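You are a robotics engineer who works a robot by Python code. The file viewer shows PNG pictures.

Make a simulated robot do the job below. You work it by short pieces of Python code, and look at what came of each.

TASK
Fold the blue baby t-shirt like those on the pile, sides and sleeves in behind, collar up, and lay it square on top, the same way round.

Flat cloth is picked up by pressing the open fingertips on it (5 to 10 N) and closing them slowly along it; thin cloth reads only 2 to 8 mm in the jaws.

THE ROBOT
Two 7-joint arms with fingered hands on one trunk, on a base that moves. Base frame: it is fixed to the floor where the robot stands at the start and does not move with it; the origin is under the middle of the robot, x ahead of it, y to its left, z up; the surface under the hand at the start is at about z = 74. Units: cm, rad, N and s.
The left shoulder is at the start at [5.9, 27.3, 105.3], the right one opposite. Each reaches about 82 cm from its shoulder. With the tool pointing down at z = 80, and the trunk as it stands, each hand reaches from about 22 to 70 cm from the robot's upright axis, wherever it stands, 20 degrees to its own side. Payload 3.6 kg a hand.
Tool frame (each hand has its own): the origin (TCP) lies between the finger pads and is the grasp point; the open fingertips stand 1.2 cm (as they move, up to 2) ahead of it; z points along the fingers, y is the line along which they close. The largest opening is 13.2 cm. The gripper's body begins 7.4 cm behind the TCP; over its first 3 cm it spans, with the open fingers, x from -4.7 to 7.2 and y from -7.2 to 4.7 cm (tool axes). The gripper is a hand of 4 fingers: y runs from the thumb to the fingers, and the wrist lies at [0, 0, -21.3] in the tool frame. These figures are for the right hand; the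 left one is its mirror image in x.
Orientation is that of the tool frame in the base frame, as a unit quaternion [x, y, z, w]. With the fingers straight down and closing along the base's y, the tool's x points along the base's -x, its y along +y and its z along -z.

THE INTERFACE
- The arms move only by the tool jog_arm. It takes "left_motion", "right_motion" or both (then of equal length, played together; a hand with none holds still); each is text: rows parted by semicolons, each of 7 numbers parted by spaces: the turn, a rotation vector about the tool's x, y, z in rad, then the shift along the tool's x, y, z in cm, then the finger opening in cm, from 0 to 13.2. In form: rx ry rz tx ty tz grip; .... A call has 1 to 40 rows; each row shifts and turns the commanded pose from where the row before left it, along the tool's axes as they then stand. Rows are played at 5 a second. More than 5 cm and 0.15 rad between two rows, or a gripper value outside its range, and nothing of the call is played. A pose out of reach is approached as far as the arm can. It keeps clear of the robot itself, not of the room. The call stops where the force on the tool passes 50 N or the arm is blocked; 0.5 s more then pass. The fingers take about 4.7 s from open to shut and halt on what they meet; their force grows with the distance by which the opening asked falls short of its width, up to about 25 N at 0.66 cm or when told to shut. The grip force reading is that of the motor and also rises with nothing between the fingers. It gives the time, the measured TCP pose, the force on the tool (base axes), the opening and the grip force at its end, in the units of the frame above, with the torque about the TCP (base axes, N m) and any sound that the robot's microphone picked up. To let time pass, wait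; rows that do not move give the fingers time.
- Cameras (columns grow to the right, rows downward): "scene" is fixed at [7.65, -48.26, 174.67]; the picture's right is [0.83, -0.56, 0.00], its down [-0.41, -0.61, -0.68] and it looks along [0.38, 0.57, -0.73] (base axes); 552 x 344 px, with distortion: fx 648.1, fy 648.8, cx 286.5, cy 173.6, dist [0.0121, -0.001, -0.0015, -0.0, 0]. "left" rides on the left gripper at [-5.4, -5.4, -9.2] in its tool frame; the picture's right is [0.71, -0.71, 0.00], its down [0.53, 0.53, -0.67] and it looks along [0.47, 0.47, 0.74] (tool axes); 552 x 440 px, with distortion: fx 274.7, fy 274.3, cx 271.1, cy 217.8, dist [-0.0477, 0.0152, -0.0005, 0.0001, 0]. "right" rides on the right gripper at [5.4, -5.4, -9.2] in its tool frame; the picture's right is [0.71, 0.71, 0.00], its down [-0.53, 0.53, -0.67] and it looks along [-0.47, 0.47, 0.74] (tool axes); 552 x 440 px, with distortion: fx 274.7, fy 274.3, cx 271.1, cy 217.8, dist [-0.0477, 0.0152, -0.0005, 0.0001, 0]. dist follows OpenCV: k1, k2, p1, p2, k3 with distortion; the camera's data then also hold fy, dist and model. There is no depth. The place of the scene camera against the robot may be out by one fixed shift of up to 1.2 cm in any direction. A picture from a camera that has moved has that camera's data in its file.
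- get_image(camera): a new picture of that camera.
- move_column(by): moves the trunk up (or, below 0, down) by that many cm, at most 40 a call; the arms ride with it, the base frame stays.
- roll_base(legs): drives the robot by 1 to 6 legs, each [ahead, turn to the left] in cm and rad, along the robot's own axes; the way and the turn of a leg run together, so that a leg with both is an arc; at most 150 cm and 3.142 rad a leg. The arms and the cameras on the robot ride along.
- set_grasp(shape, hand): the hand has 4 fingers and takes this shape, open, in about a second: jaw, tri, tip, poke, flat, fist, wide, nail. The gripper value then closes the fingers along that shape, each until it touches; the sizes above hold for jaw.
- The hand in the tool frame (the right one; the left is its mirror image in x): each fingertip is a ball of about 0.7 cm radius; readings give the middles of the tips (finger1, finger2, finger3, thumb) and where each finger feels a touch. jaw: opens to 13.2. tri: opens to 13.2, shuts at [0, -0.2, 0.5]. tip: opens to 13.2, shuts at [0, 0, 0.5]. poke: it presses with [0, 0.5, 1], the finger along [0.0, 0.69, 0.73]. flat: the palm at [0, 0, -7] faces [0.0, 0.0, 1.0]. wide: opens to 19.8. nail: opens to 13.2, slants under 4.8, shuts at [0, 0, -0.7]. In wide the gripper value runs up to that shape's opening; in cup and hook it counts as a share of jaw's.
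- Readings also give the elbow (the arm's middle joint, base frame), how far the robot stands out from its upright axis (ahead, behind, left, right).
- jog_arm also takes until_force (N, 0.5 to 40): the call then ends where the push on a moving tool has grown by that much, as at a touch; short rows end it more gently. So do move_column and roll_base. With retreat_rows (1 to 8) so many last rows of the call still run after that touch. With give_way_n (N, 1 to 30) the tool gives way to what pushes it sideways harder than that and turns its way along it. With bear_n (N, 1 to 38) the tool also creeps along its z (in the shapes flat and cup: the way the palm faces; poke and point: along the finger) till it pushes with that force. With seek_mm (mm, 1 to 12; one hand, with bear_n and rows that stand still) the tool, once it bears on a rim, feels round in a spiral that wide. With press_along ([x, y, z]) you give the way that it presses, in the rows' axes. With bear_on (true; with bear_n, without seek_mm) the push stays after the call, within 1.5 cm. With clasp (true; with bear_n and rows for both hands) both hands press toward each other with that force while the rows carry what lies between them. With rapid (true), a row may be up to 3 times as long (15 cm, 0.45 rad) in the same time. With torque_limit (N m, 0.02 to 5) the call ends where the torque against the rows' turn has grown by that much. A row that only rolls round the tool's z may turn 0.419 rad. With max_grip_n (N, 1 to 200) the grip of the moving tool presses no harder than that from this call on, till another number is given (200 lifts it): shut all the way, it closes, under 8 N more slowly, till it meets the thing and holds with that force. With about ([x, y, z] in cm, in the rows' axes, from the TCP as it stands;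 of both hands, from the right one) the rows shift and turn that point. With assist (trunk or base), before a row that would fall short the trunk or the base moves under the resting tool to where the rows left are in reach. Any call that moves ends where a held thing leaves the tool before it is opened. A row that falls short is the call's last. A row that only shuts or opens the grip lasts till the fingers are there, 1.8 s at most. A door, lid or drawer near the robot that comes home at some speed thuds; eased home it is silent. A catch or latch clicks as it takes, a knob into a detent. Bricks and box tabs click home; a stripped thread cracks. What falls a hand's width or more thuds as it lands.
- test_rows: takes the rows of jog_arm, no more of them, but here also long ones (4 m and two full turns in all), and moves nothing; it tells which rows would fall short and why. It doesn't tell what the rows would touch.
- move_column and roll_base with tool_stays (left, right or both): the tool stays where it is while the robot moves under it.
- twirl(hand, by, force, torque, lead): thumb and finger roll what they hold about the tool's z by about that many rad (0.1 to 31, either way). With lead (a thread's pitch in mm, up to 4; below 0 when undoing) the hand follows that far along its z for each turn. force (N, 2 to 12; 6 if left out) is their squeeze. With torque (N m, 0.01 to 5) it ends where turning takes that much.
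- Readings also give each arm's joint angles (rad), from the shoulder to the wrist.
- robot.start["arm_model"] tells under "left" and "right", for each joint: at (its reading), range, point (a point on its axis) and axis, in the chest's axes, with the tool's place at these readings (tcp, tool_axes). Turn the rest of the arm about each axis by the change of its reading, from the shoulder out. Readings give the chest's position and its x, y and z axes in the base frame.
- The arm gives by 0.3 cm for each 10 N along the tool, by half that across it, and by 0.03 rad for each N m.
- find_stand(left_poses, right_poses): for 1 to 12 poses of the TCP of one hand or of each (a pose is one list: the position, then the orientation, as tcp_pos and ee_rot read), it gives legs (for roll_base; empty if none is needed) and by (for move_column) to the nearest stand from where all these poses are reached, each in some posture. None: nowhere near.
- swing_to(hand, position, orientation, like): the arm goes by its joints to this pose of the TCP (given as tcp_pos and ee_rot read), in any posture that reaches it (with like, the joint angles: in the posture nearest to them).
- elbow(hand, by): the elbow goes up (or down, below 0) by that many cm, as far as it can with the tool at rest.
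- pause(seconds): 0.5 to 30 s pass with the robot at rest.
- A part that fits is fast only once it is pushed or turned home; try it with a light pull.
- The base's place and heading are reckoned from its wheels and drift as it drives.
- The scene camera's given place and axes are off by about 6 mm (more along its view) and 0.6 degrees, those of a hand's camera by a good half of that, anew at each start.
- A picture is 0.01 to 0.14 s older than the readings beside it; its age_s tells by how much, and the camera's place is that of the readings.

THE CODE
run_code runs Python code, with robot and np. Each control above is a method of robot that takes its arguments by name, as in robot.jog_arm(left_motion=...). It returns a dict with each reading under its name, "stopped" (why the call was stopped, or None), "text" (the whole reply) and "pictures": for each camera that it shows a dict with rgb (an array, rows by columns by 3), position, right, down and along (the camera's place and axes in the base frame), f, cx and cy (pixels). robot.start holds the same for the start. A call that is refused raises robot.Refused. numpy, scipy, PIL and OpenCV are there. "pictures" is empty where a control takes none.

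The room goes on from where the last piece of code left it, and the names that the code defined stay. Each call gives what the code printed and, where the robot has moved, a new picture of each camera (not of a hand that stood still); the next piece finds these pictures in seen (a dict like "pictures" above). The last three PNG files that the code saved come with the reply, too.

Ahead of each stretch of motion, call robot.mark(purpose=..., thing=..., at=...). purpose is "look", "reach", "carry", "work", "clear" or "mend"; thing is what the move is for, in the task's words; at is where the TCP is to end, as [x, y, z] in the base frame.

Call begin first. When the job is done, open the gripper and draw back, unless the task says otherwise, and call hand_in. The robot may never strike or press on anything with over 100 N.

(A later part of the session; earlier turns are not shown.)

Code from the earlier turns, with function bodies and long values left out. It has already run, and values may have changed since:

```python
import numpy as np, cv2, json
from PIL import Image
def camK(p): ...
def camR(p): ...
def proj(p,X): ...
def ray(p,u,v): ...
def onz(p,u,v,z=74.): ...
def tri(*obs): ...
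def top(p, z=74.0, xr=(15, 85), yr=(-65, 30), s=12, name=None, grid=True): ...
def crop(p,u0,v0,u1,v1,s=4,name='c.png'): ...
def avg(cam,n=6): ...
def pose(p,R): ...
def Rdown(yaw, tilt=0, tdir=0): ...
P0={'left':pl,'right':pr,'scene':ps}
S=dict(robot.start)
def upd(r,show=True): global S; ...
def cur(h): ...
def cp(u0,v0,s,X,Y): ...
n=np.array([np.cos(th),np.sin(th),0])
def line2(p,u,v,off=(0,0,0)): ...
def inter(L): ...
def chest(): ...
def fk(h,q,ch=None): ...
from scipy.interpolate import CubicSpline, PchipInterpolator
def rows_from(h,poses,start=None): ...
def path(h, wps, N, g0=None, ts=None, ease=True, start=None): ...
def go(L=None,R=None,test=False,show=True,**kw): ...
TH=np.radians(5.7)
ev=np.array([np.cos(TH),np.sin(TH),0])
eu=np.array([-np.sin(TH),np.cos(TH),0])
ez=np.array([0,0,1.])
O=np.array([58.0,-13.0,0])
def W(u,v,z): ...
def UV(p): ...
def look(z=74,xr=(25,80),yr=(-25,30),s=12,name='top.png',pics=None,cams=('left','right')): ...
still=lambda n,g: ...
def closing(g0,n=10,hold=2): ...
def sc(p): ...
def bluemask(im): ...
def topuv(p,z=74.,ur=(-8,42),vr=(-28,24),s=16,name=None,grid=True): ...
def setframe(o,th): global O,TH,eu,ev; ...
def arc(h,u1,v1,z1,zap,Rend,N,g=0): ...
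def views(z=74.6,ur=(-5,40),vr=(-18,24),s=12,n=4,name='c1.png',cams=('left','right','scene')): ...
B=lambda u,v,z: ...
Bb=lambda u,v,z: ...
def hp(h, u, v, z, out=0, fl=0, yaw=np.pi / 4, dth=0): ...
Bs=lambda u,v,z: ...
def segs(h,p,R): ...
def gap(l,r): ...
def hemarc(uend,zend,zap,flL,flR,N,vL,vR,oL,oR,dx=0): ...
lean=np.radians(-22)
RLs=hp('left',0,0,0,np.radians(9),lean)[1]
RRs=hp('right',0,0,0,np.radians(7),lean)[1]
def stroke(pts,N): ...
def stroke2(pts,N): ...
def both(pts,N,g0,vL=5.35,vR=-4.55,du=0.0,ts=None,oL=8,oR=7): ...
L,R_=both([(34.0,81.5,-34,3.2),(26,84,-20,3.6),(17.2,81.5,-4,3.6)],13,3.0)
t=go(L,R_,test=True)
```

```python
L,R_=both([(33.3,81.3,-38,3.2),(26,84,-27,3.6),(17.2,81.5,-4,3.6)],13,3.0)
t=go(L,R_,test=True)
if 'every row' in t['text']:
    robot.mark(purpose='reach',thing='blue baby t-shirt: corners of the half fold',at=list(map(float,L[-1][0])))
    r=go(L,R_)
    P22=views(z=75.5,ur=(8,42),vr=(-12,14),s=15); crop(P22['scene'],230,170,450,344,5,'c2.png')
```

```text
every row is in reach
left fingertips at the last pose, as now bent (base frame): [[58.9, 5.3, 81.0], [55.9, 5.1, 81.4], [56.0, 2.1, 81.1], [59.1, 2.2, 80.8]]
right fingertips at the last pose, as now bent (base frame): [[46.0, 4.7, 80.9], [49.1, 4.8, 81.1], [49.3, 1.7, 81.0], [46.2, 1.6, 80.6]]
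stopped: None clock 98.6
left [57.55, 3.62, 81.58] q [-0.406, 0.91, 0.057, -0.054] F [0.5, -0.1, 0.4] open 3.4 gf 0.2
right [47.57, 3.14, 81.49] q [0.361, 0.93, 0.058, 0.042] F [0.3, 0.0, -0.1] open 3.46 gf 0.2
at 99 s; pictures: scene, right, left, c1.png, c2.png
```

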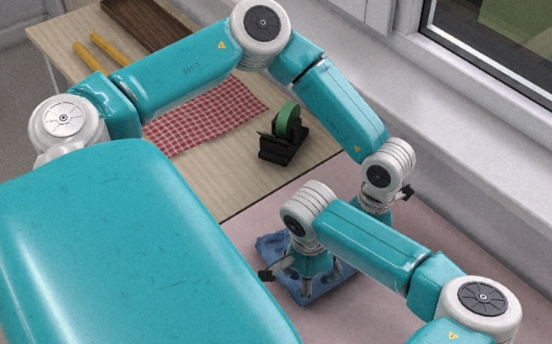

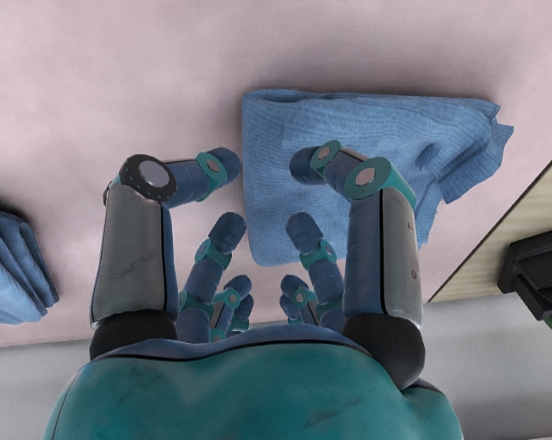

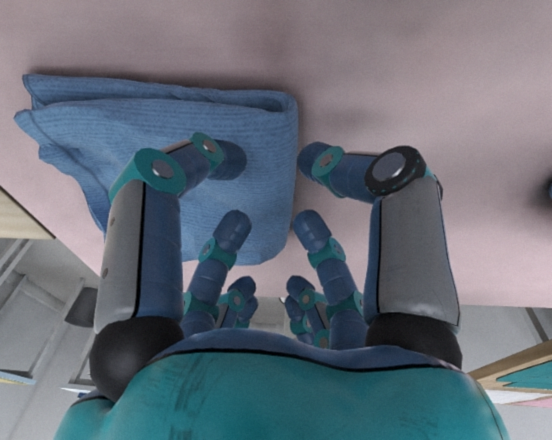

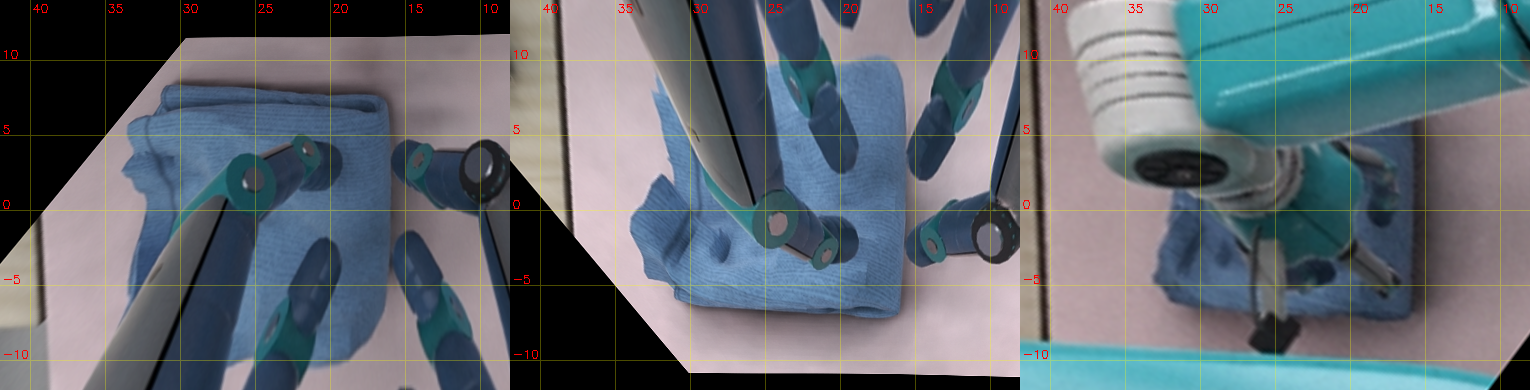

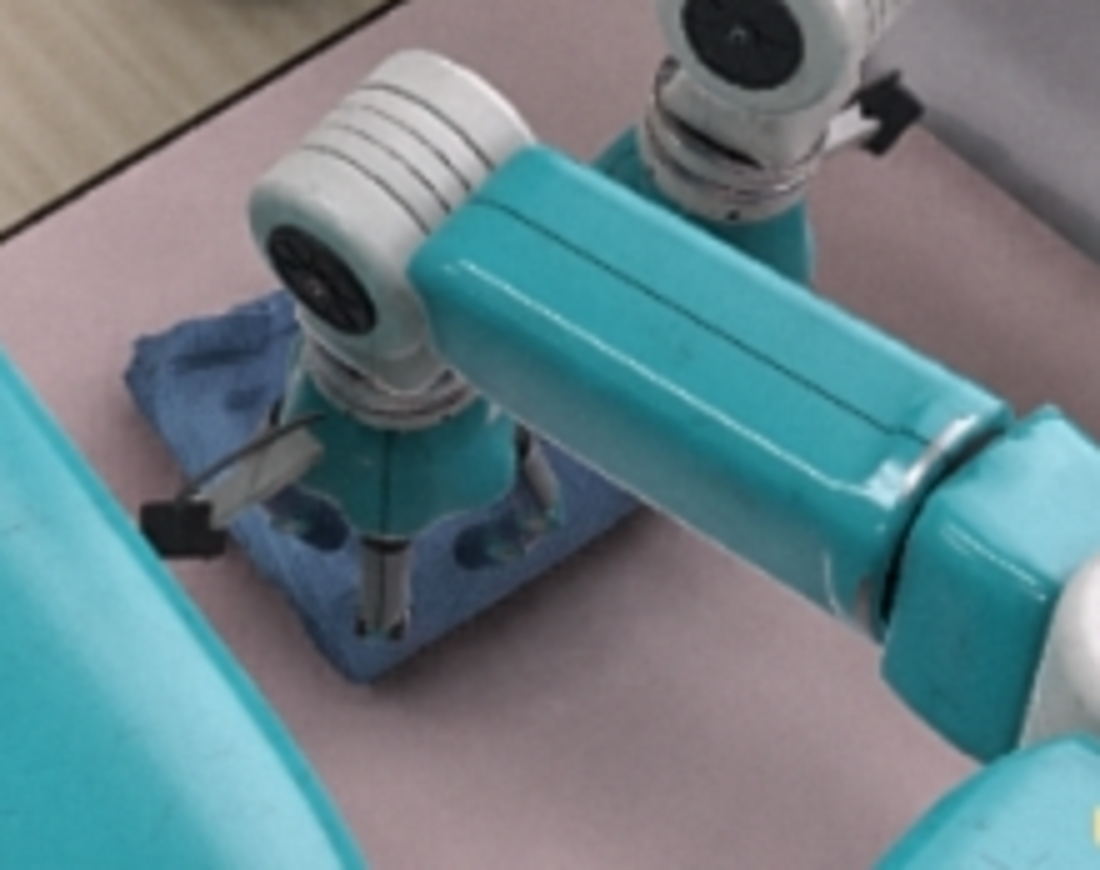

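```python
PC=np.array([59.3,-24.7,0]); PA=np.radians(-18)
ea=np.array([np.cos(PA),np.sin(PA),0]); eb=np.array([-np.sin(PA),np.cos(PA),0])
def PW(a,b,z): return PC+a*ea+b*eb+z*ez
def AB(p): d=np.array(p)-PC; return np.array([d@ea,d@eb,p[2]])
HALF=4.95
def pair(c,dth,phi,oL=8,oR=7,half=None):
    # c: middle between the hands; dth: yaw of the pair; phi: fingers leaning toward the star side
    half=half or HALF
    e_v=np.array([np.cos(TH+dth),np.sin(TH+dth),0])
    return ((np.array(c)+half*e_v,hp('left',0,0,0,np.radians(oL),np.radians(phi),dth=dth)[1]),
            (np.array(c)-half*e_v,hp('right',0,0,0,np.radians(oR),np.radians(phi),dth=dth)[1]))
DT=PA+np.pi/2-TH; print(np.degrees(DT))
def pairpath(keys,N,g=0,ts=None,ease=True):
    K=np.array([list(k[0])+[k[1],k[2]] for k in keys],float)
    if ts is None:
        d=np.r_[0,np.cumsum(np.linalg.norm(np.diff(K[:,:3],axis=0),axis=1)+1e-3)]; ts=d/d[-1]
    s=np.arange(1,N+1)/N
    if ease: s=np.clip(0.35*s+0.65*(0.5-0.5*np.cos(np.pi*s)),0,1)
    V=PchipInterpolator(ts,K)(s); L=[];R=[]
    for v in V:
        l,r=pair(v[:3],v[3],v[4]); L.append((*l,g)); R.append((*r,g))
    return L,R
c0=W(16.9,0.35,75.4)
keys=[(c0,0,-4),(W(18.5,0.35,84),0,0),(W(18,0.35,95),0.05,5),(np.array([57,-10,98.]),DT*0.55,22),(PW(9,0,96.5),DT,40),(PW(8,0,92),DT,42),(PW(0,0,85),DT,50),(PW(-7,0,79.8),DT,55)]
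L,R_=pairpath(keys,38,ease=False)
l0,r0=pair(c0,0,-4)
t=go([(*l0,4.0)]+L,[(*r0,4.0)]+R_,test=True)
print(min(gap(a,b) for a,b in zip(L,R_)))
```

```text
69.10000000000001
every row is in reach
left fingertips at the last pose, as now bent (base frame): [[54.3, -16.0, 77.9], [53.0, -19.2, 78.2], [54.9, -19.8, 81.0], [56.3, -16.7, 80.7]]
right fingertips at the last pose, as now bent (base frame): [[50.2, -28.7, 77.9], [51.1, -25.3, 78.1], [52.9, -25.9, 80.9], [52.1, -29.3, 80.8]]
1.3688312229361554
at 99 s; pictures: scene
```

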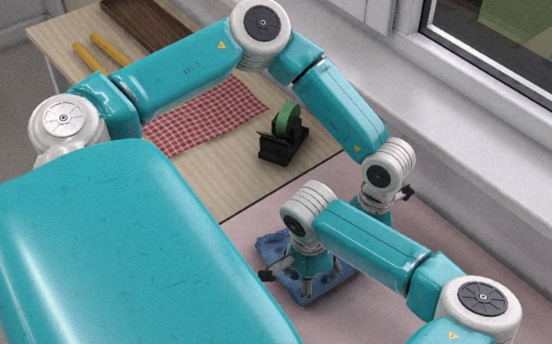

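```python
l0,r0=pair(W(16.9,0.35,76.3),0,-4)
L=path('left',[(l0[0]+2.5*ez,l0[1],4.0),(*l0,4.0)],6,g0=3.6); R_=path('right',[(r0[0]+2.5*ez,r0[1],4.0),(*r0,4.0)],6,g0=3.6)
robot.mark(purpose='reach',thing='blue baby t-shirt: corners of the half fold',at=list(map(float,l0[0]-0.8*ez)))
r=go(L,R_)
r=go(still(5,4.0),still(5,4.0),bear_n=6)
P23=views(z=75.5,ur=(8,42),vr=(-12,14),s=15)
```

```text
stopped: None clock 100.2
left [57.41, 3.4, 76.31] q [-0.406, 0.91, 0.058, -0.054] F [0.5, 0.1, 1.6] open 3.84 gf 0.0
right [47.63, 2.86, 76.31] q [0.36, 0.93, 0.058, 0.042] F [0.1, 0.1, 0.3] open 3.88 gf 0.1
stopped: None clock 101.7
left [57.4, 3.42, 75.98] q [-0.407, 0.91, 0.058, -0.053] F [1.2, 0.3, 5.4] open 3.9 gf 0.0
right [47.6, 2.97, 75.74] q [0.36, 0.93, 0.061, 0.041] F [0.1, -0.3, 4.4] open 3.95 gf 0.0
at 102 s; pictures: scene, right, left, c1.png
```

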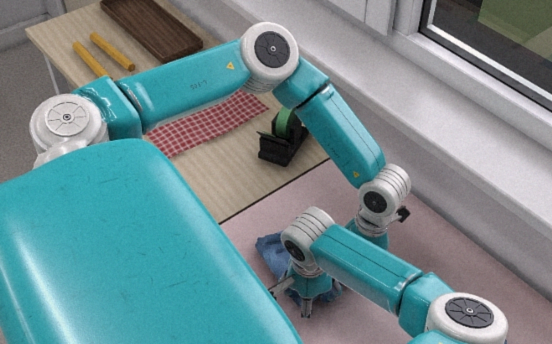

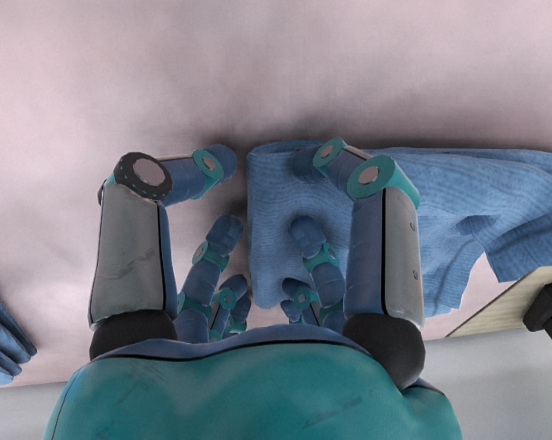

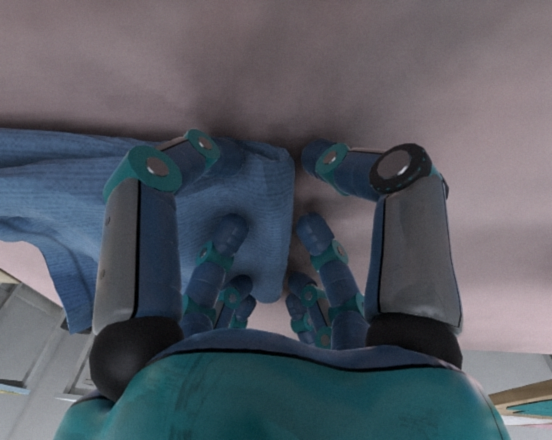

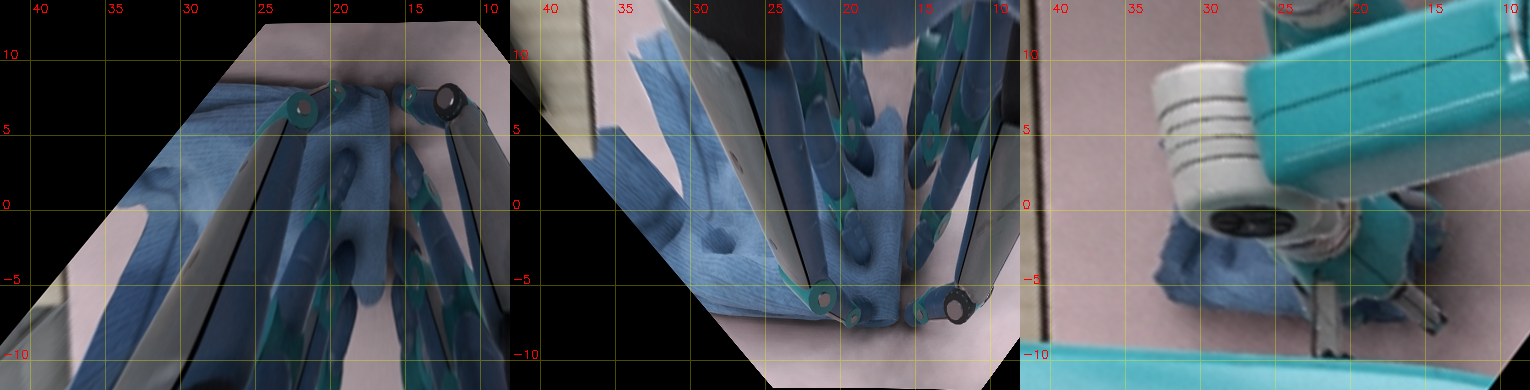

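```python
robot.mark(purpose='work',thing='blue baby t-shirt: grip the half fold',at=S['left_tcp_pos'])
r=go(closing(4.0,11,1),closing(4.0,11,1),bear_n=6); print(S['left_fingertips'],S['right_fingertips'])
P24=views(z=75.5,ur=(8,42),vr=(-12,14),s=15)
```

```text
stopped: None clock 106.5
left [57.26, 3.45, 75.79] q [-0.406, 0.91, 0.059, -0.055] F [-0.8, 1.1, 6.2] open 1.96 gf 25.4
right [47.83, 3.1, 75.47] q [0.36, 0.93, 0.061, 0.043] F [2.4, 1.0, 6.2] open 1.88 gf 24.8
[[-1.05, -0.03, 0.06], [0.01, 1.15, 0.19], [0.83, -0.04, 0.07], [-0.05, -1.03, 0.17]] [[0.91, -0.06, 0.07], [-0.03, 1.15, 0.24], [-0.95, 0.02, 0.2], [0.01, -1.03, 0.19]]
at 111 s; pictures: scene, right, left, c1.png
```

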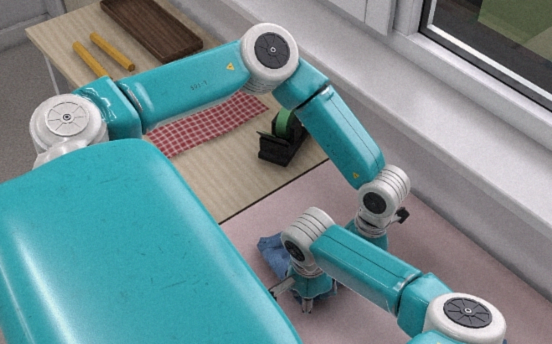

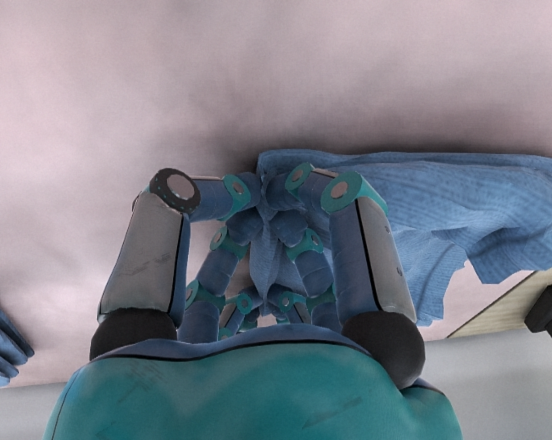

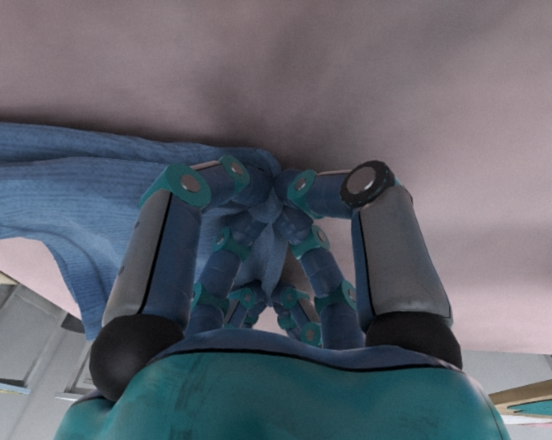

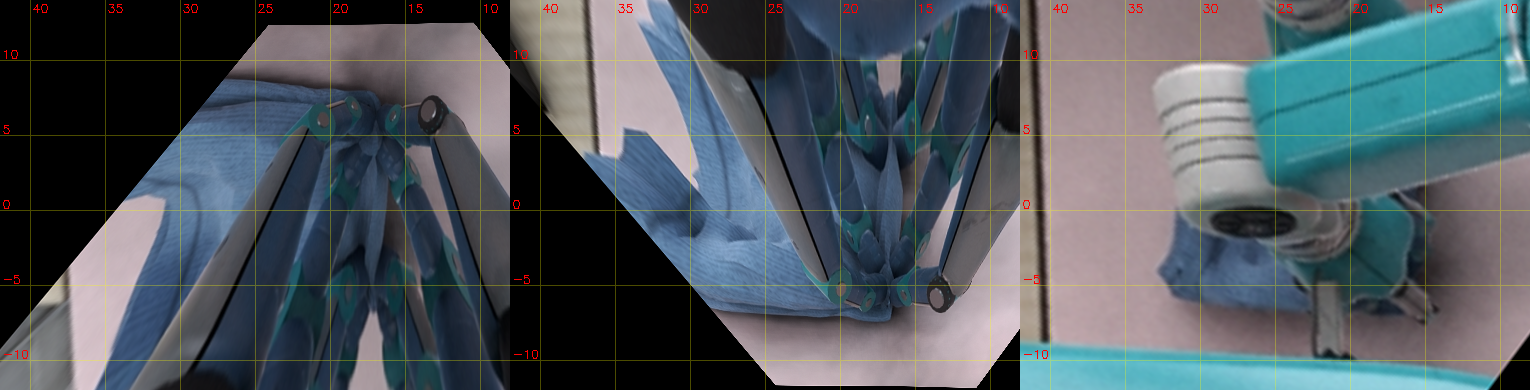

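```python
HALF=4.72
cm=(cur('left')[0]+cur('right')[0])/2; print(UV(cm))
L,R_=pairpath([(cm,0,-4),(W(17.6,0.35,79),0,-3),(W(18.6,0.35,83),0,0)],8)
robot.mark(purpose='carry',thing='blue baby t-shirt: to the pile',at=list(map(float,PW(-7,HALF,79.8))))
r=go(L,R_)
crop(avg('scene',4),200,150,420,344,4,'c2.png')
```

```text
[17.06  0.38 75.63]
stopped: None clock 113.0
left [57.15, 5.08, 82.77] q [-0.407, 0.911, 0.024, -0.062] F [-1.5, 0.2, 0.1] open 1.94 gf 25.0
right [47.7, 4.47, 82.69] q [0.36, 0.931, 0.022, 0.054] F [1.9, 0.0, -0.5] open 1.86 gf 25.1
at 113 s; pictures: scene, right, left, c2.png
```

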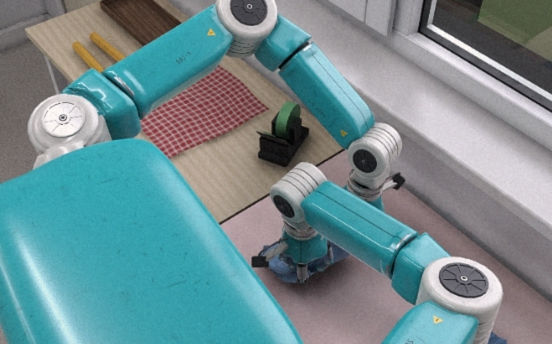

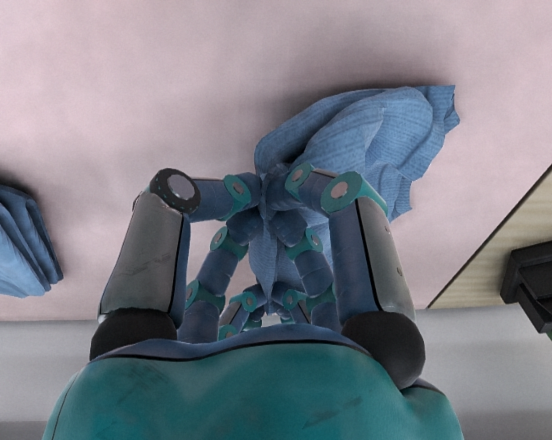

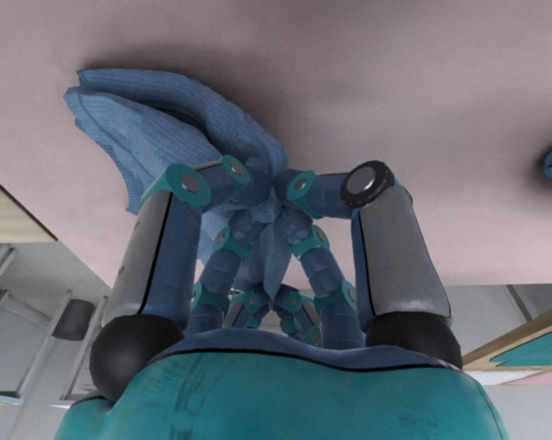

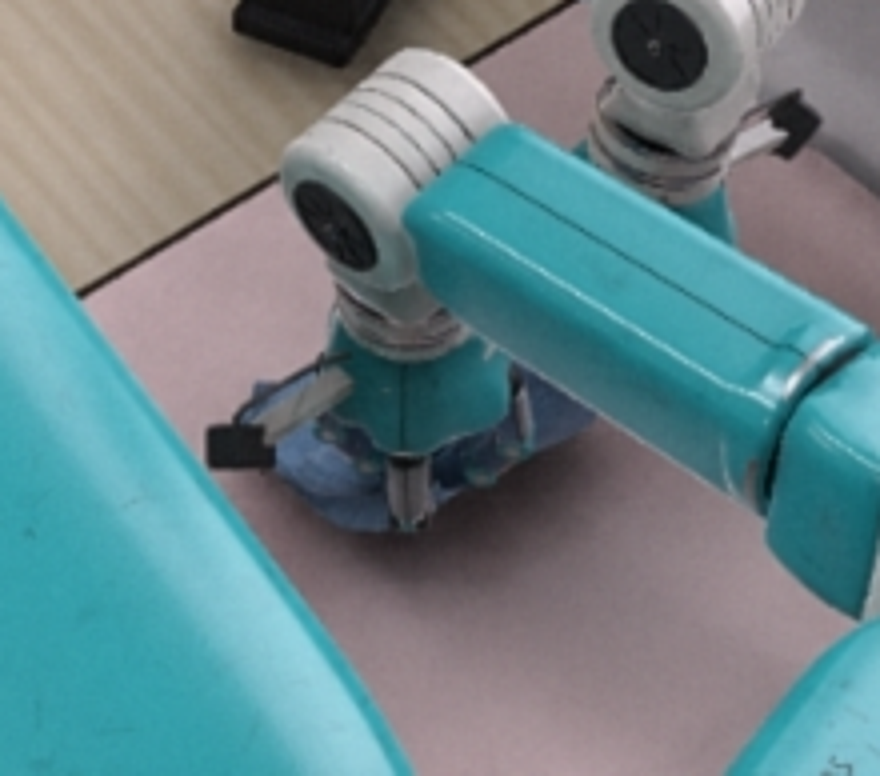

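```python
cm=(cur('left')[0]+cur('right')[0])/2
keys=[(cm,0,0),(W(18.8,0.35,90),0,2),(W(16.5,0.6,96),0.1,7),(np.array([57.5,-11,98.5]),DT*0.55,22),(PW(9.5,0,97.5),DT,38)]
L,R_=pairpath(keys,28)
t=go(L,R_,test=True)
if 'every row' in t['text']:
    r=go(L,R_)
    P25={c:avg(c,4) for c in ['left','right','scene']}
    def topab(p,z,ar=(-16,18),br=(-16,16),s=16):
        global O,eu,ev
        sv=(O,eu,ev); O,eu,ev=PC,eb,ea
        try: return topuv(p,z,br,ar,s)
        finally: O,eu,ev=sv
    Image.fromarray(np.hstack([topab(P25['left'],77.6),topab(P25['right'],77.6),topab(P0['right'],77.6)])).save('c1.png')
```

```text
every row is in reach
left fingertips at the last pose, as now bent (base frame): [[69.6, -22.4, 97.0], [69.1, -23.7, 97.0], [70.1, -23.8, 97.9], [70.7, -22.8, 97.7]]
right fingertips at the last pose, as now bent (base frame): [[66.4, -32.5, 97.0], [66.7, -31.1, 97.0], [67.7, -31.6, 97.9], [67.4, -32.9, 97.8]]
stopped: None clock 119.7
left [69.81, -23.16, 97.48] q [0.792, -0.512, 0.331, -0.01] F [-0.4, -0.3, -0.7] open 1.88 gf 24.7
right [66.93, -32.06, 97.58] q [-0.243, 0.912, -0.122, 0.306] F [0.2, -0.1, -0.4] open 1.82 gf 24.3
at 121 s; pictures: scene, right, left, c1.png
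```

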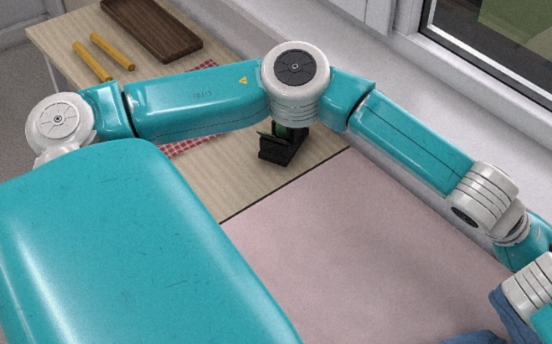

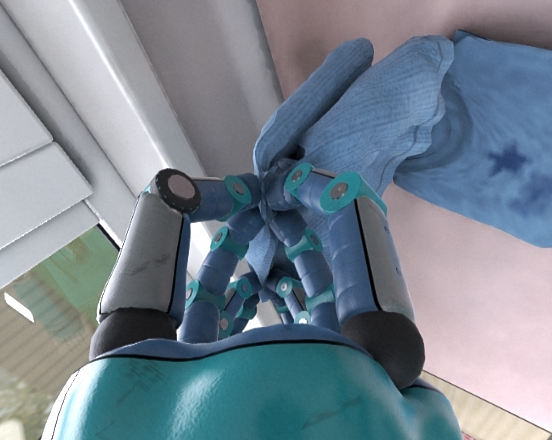

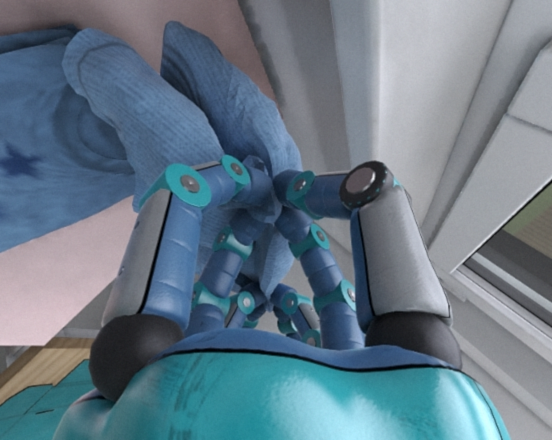

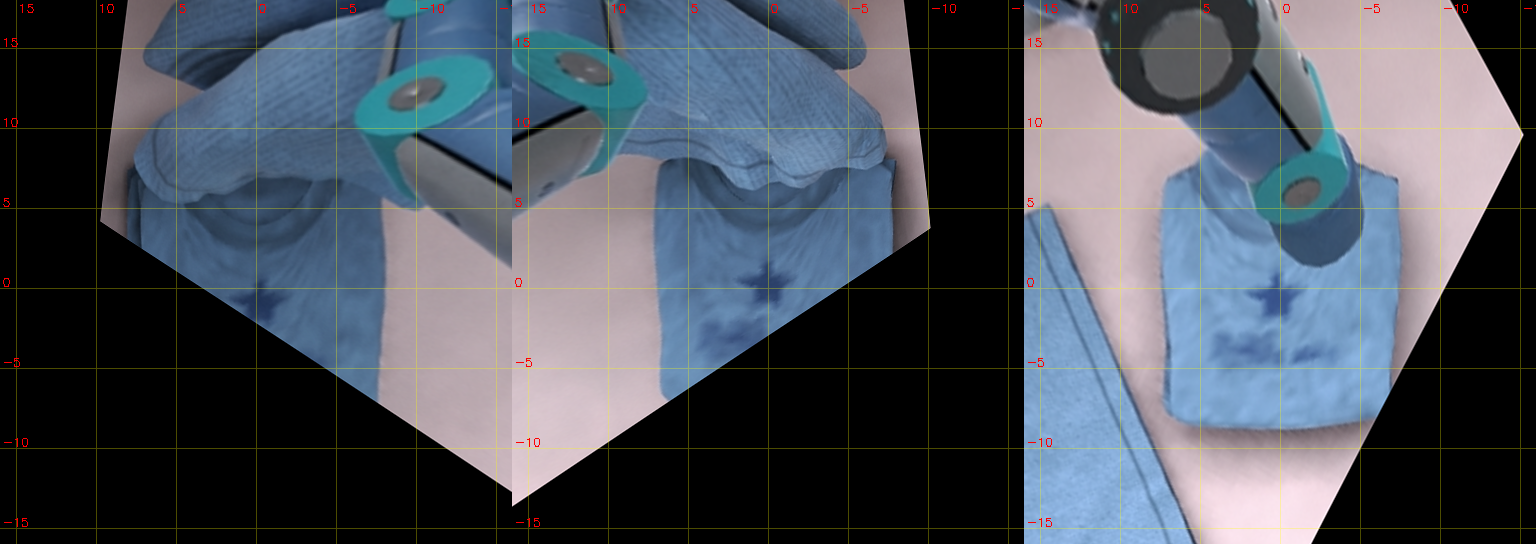

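```python
for h in ['left','right']:
    q=P25[h]; print(h,AB(q['position']))
cm=(cur('left')[0]+cur('right')[0])/2; print(AB(cm))
# sill check from this place
nn=n
L,R_=pairpath([(cm,DT,38),(PW(12.6,0,96.3),DT,46),(PW(13.0,0,91.8),DT,50)],10)
print('max n',max(a@nn+r for x in L for a,r in segs('left',*x[:2])))
Image.fromarray(np.hstack([top(P25['left'],94,(60,90),(-45,-5),14),top(P25['right'],94,(60,90),(-45,-5),14)])).save('c1.png')
t=go(L,R_,test=True)
```

```text
left [  4.57  13.6  103.77]
right [  4.5  -13.42 104.07]
[ 9.53  0.04 97.53]
max n 73.77337202505777
every row is in reach
left fingertips at the last pose, as now bent (base frame): [[73.1, -23.5, 91.3], [72.5, -24.8, 91.3], [73.4, -24.9, 92.3], [74.0, -23.8, 92.2]]
right fingertips at the last pose, as now bent (base frame): [[69.8, -33.6, 91.2], [70.1, -32.2, 91.1], [70.8, -32.7, 92.2], [70.6, -33.9, 92.1]]
at 121 s; pictures: scene, c1.png
```

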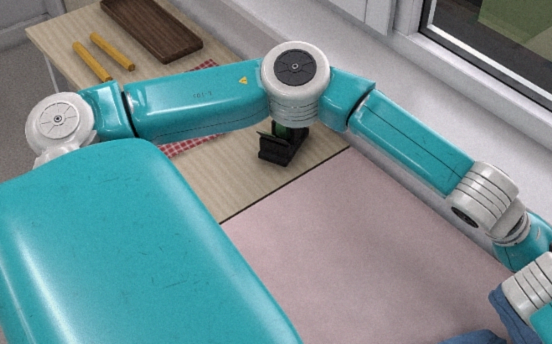

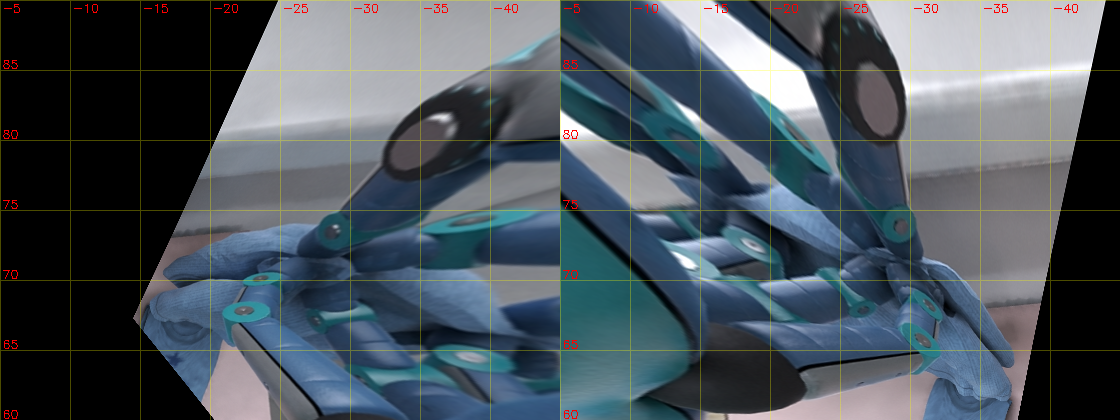

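```python
robot.mark(purpose='carry',thing='blue baby t-shirt: lay it on the pile',at=list(map(float,PW(-7,HALF,79.8))))
r=go(L,R_)
def viewab(z=77.6,n=4,name='c1.png',ar=(-16,18)):
    Q={c:avg(c,n) for c in ['left','right','scene']}
    Image.fromarray(np.hstack([topab(Q['left'],z,ar),topab(Q['right'],z,ar)])).save(name); return Q
P26=viewab()
```

```text
stopped: None clock 123.9
left [73.26, -24.18, 91.95] q [0.756, -0.497, 0.423, -0.037] F [-0.3, -0.5, -1.0] open 1.88 gf 24.9
right [70.25, -33.18, 91.83] q [-0.234, 0.874, -0.174, 0.389] F [0.2, 0.0, -0.4] open 1.82 gf 25.0
at 124 s; pictures: scene, right, left, c1.png
```

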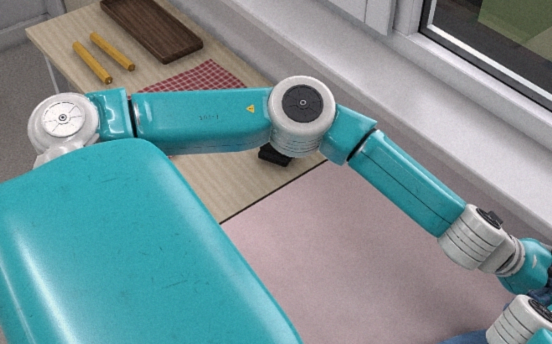

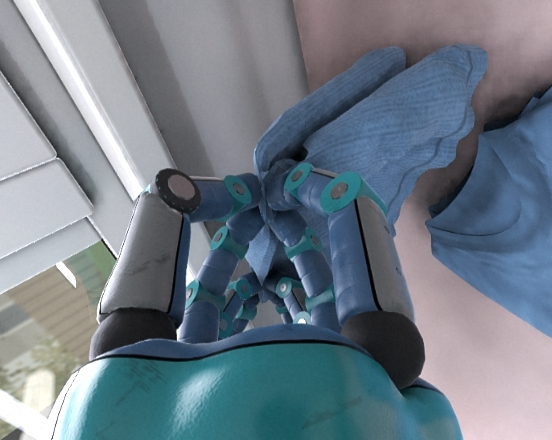

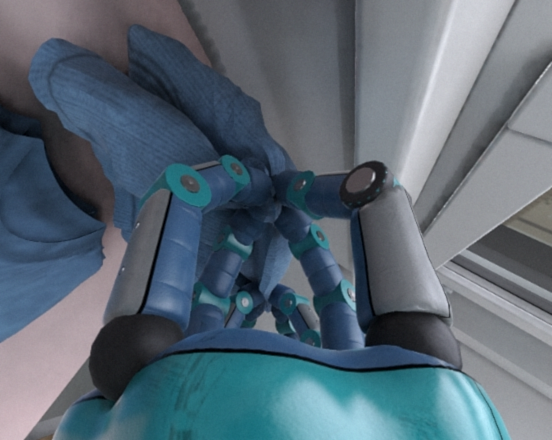

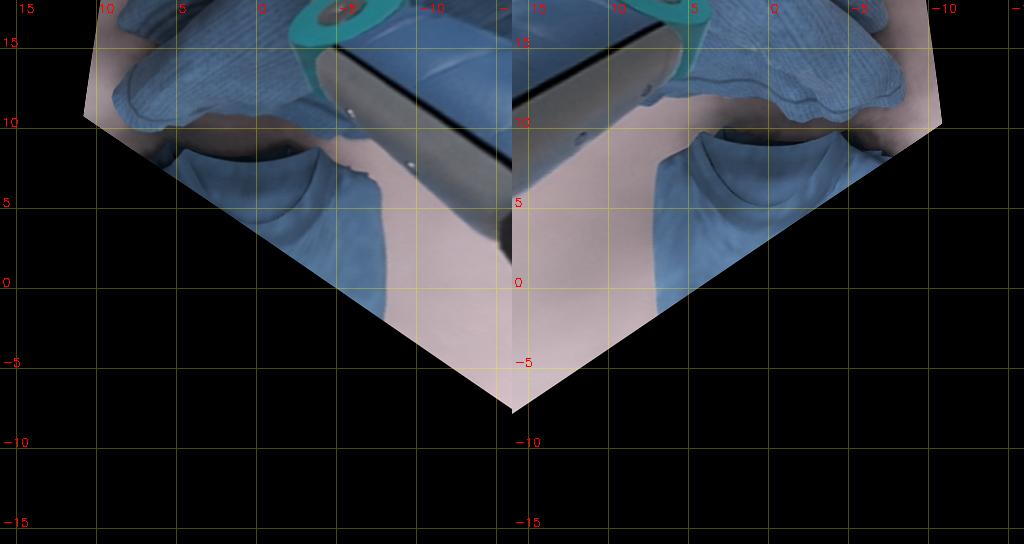

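```python
def enh(p,g=0.7):
    q=dict(p); a=p['rgb'].astype(float)/255; q['rgb']=(np.clip(a**g*1.15-0.1,0,1)*255).astype(np.uint8); return q
crop(enh(P26['left']),0,0,300,300,3,'c1.png'); crop(enh(P26['right']),252,0,552,300,3,'c2.png')
a=np.hstack([np.array(Image.fromarray(enh(P25['left'])['rgb'][0:260,20:300]).resize((700,650),Image.BICUBIC)),np.array(Image.fromarray(enh(P25['right'])['rgb'][0:260,240:520]).resize((700,650),Image.BICUBIC))]); Image.fromarray(a).save('c3.png')
```

```text
at 124 s; pictures: c1.png, c2.png, c3.png
```

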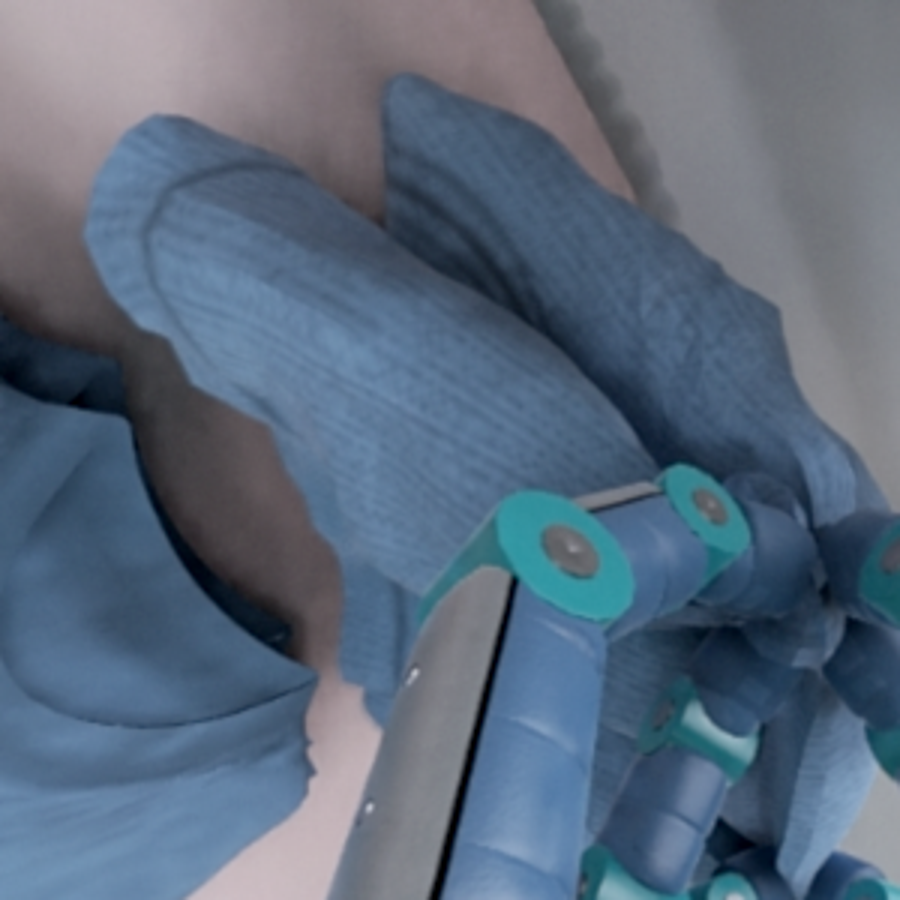

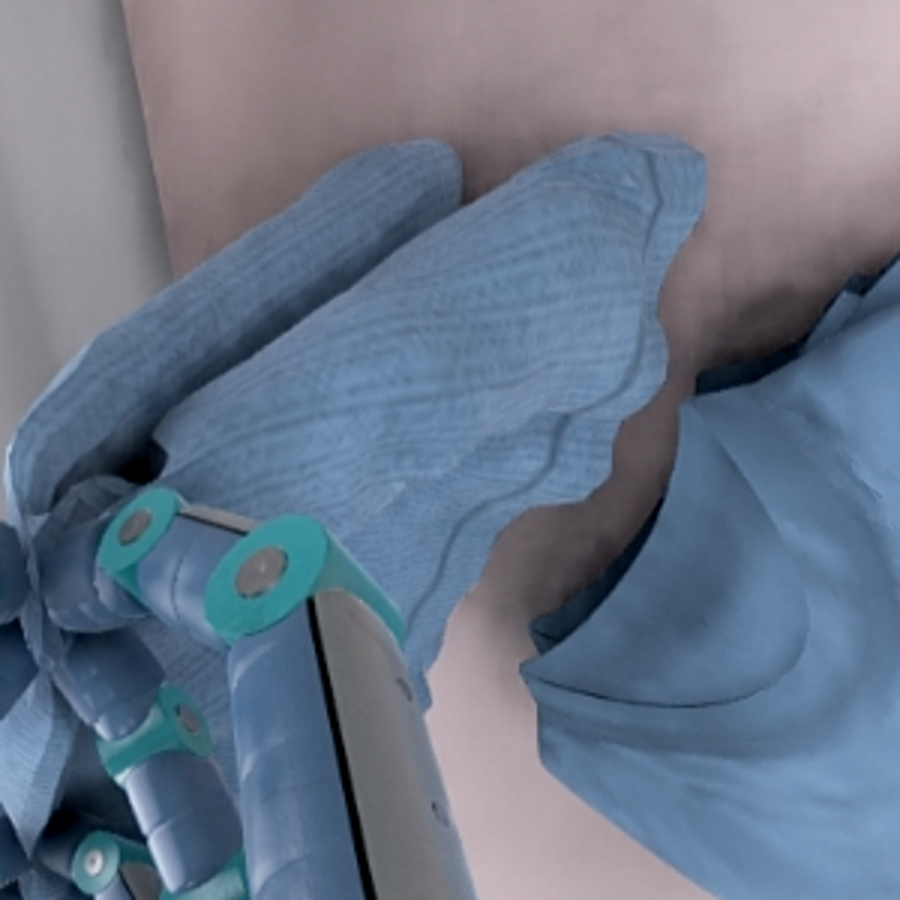

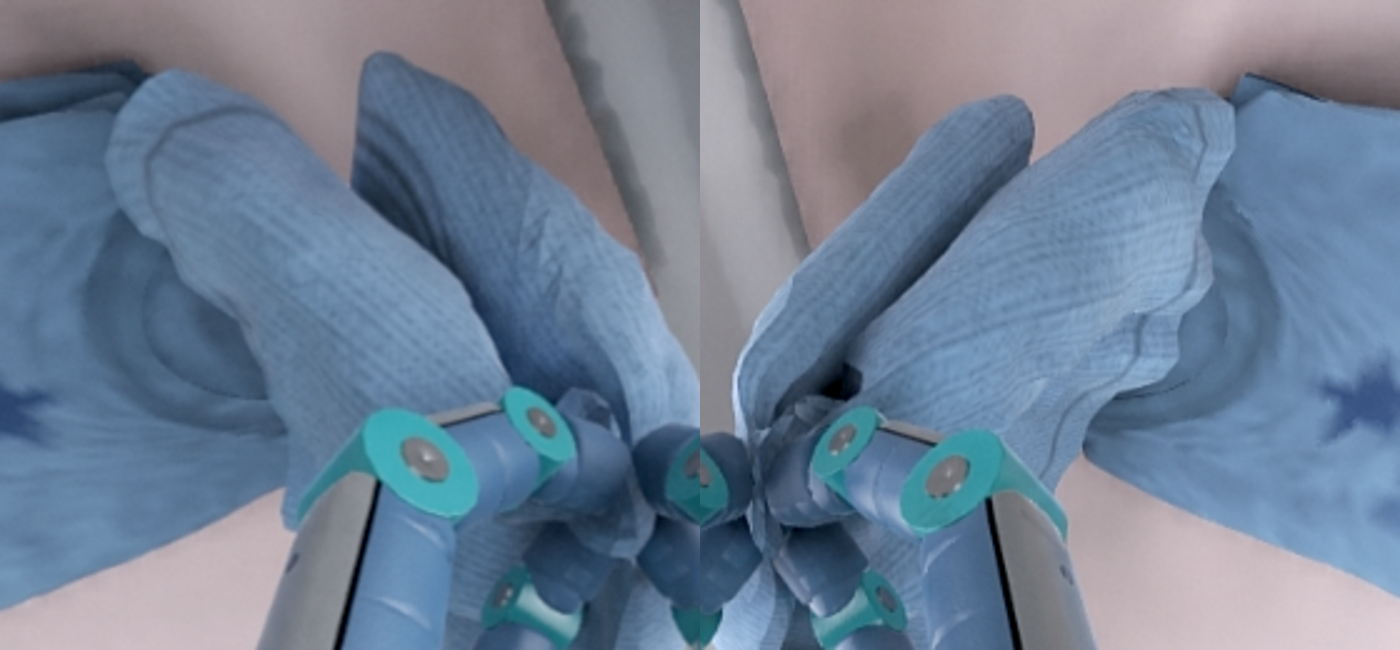

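```python
cm=(cur('left')[0]+cur('right')[0])/2
L,R_=pairpath([(cm,DT,50),(PW(9.5,-0.1,91.0),DT,50),(PW(4.5,-0.1,88.8),DT,51)],10)
r=go(L,R_)
P27=viewab()
```

```text
stopped: None clock 126.8
left [64.97, -21.72, 88.8] q [0.75, -0.497, 0.433, -0.041] F [-0.2, -0.9, -0.5] open 1.88 gf 24.8
right [62.08, -30.61, 88.76] q [-0.238, 0.87, -0.177, 0.394] F [0.5, 0.0, -0.5] open 1.82 gf 25.4
at 127 s; pictures: scene, right, left, c1.png
```

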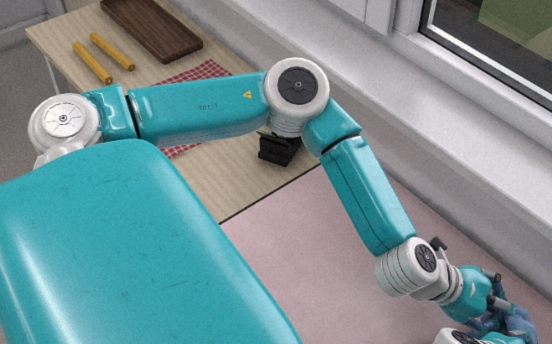

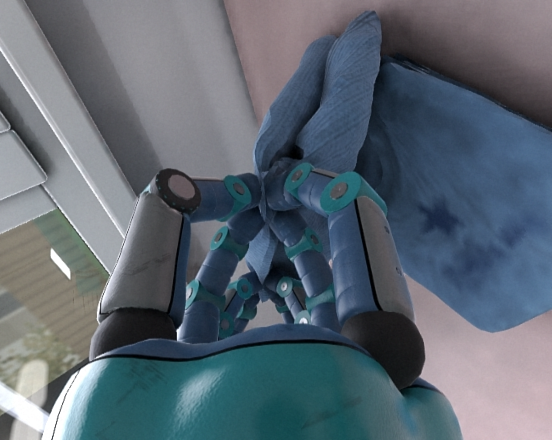

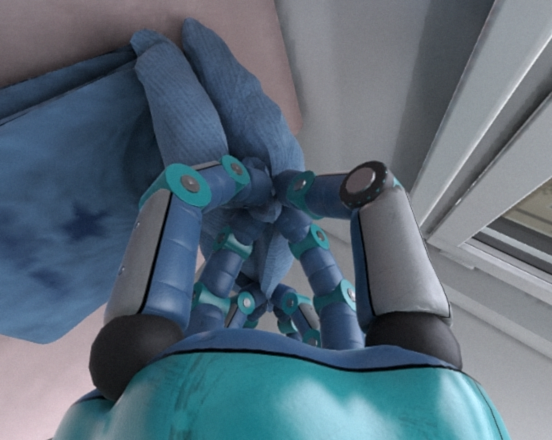

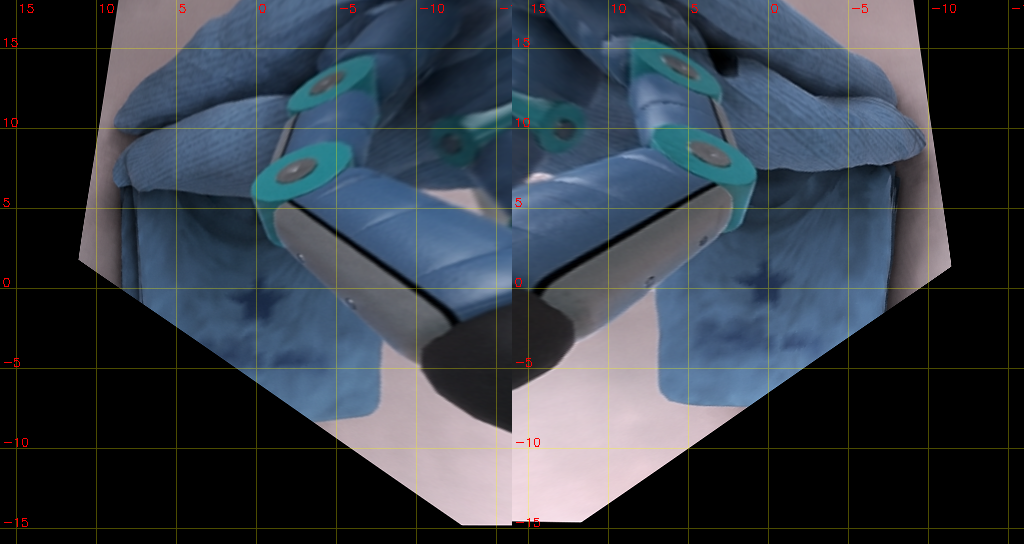

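```python
cm=(cur('left')[0]+cur('right')[0])/2
L,R_=pairpath([(cm,DT,51),(PW(0.5,-0.1,86.2),DT,53),(PW(-3,-0.1,83.3),DT,56),(PW(-5.3,-0.1,81.2),DT,58)],12)
t=go(L,R_,test=True)
if 'every row' in t['text']:
    r=go(L,R_)
    P28=viewab(z=78.5)
```

```text
every row is in reach
left fingertips at the last pose, as now bent (base frame): [[55.7, -18.0, 80.5], [55.1, -19.3, 80.4], [55.8, -19.3, 81.6], [56.4, -18.3, 81.5]]
right fingertips at the last pose, as now bent (base frame): [[52.5, -28.1, 80.6], [52.7, -26.8, 80.5], [53.3, -27.2, 81.6], [53.1, -28.4, 81.6]]
stopped: None clock 130.2
left [55.69, -18.7, 81.23] q [0.728, -0.484, 0.482, -0.053] F [-0.1, -0.6, -0.3] open 1.88 gf 24.8
right [52.77, -27.71, 81.21] q [-0.233, 0.843, -0.205, 0.44] F [0.4, 0.0, -0.3] open 1.82 gf 24.7
at 131 s; pictures: scene, right, left, c1.png
```

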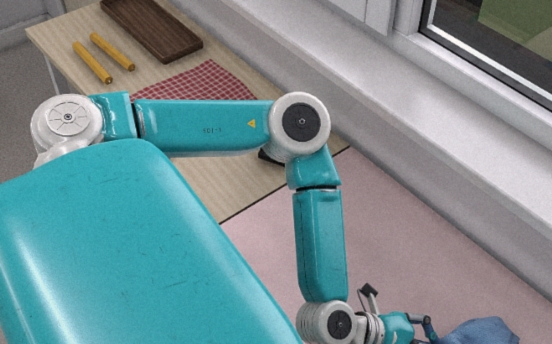

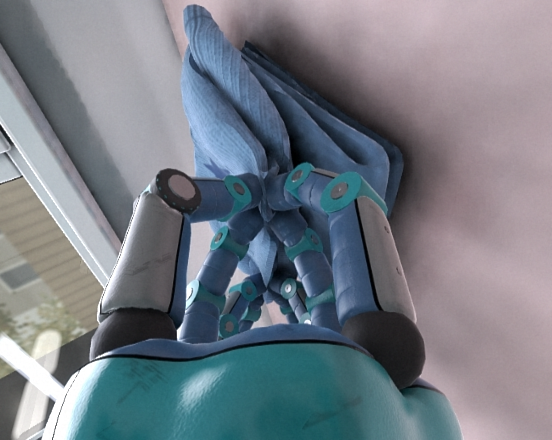

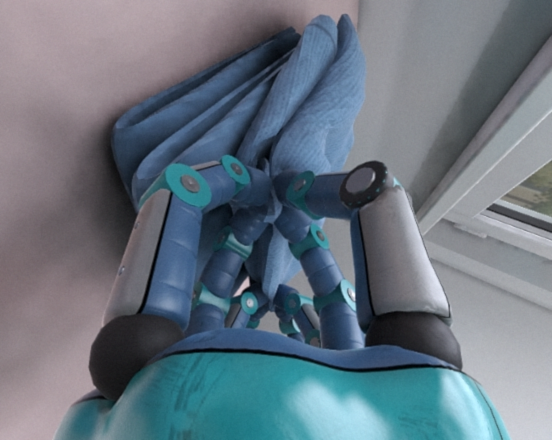

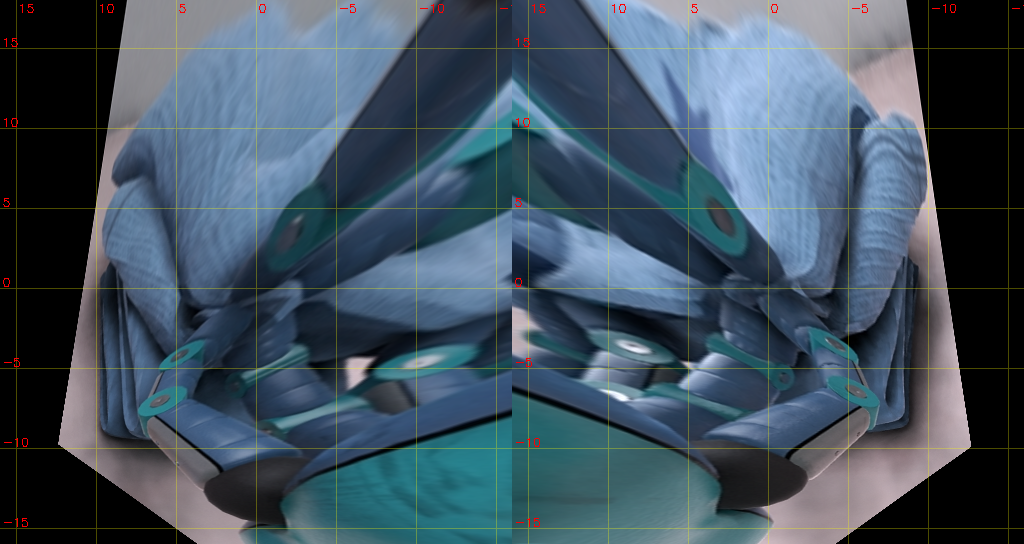

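```python
def star(p,u,v,r=22):
    a=p['rgb'][v-r:v+r,u-r:u+r].astype(float); s=a[...,0]+a[...,1]; w=np.clip(np.percentile(s,22)-s,0,None)
    yy,xx=np.mgrid[v-r:v+r,u-r:u+r]; return (w*xx).sum()/w.sum(),(w*yy).sum()/w.sum()
sl=star(P27['left'],85,222); sr=star(P27['right'],436,219); s2=star(P25['right'],510,160,20); print(sl,sr,s2)
X,e=tri((P27['left'],*sl),(P27['right'],*sr)); print(AB(X),e)
X,e=tri((P25['right'],*s2),(P27['right'],*sr)); print(AB(X),e)
X,e=tri((P0['right'],160.2,83.2),(P27['right'],*sr)); print(AB(X),e)
crop(P28['scene'],400,274,552,344,7,'c2.png')
crop(enh(P28['left']),90,0,400,300,3,'c1.png'); crop(enh(P28['right']),150,0,440,300,3,'c3.png')
```

```text
(np.float64(86.01643286573146), np.float64(222.83607214428858)) (np.float64(436.7764913163856), np.float64(218.55852001006795)) (np.float64(506.84068136272543), np.float64(160.6012024048096))
[-0.28  0.04 77.82] [np.float64(0.5060284234340852), np.float64(0.5060284234340673)]
[ 0.22 -0.17 78.07] [np.float64(0.02869980413528623), np.float64(0.02869980413528324)]
[-0.02  0.44 77.04] [np.float64(0.4062341515950234), np.float64(0.4062341515950079)]
at 131 s; pictures: c2.png, c1.png, c3.png
```

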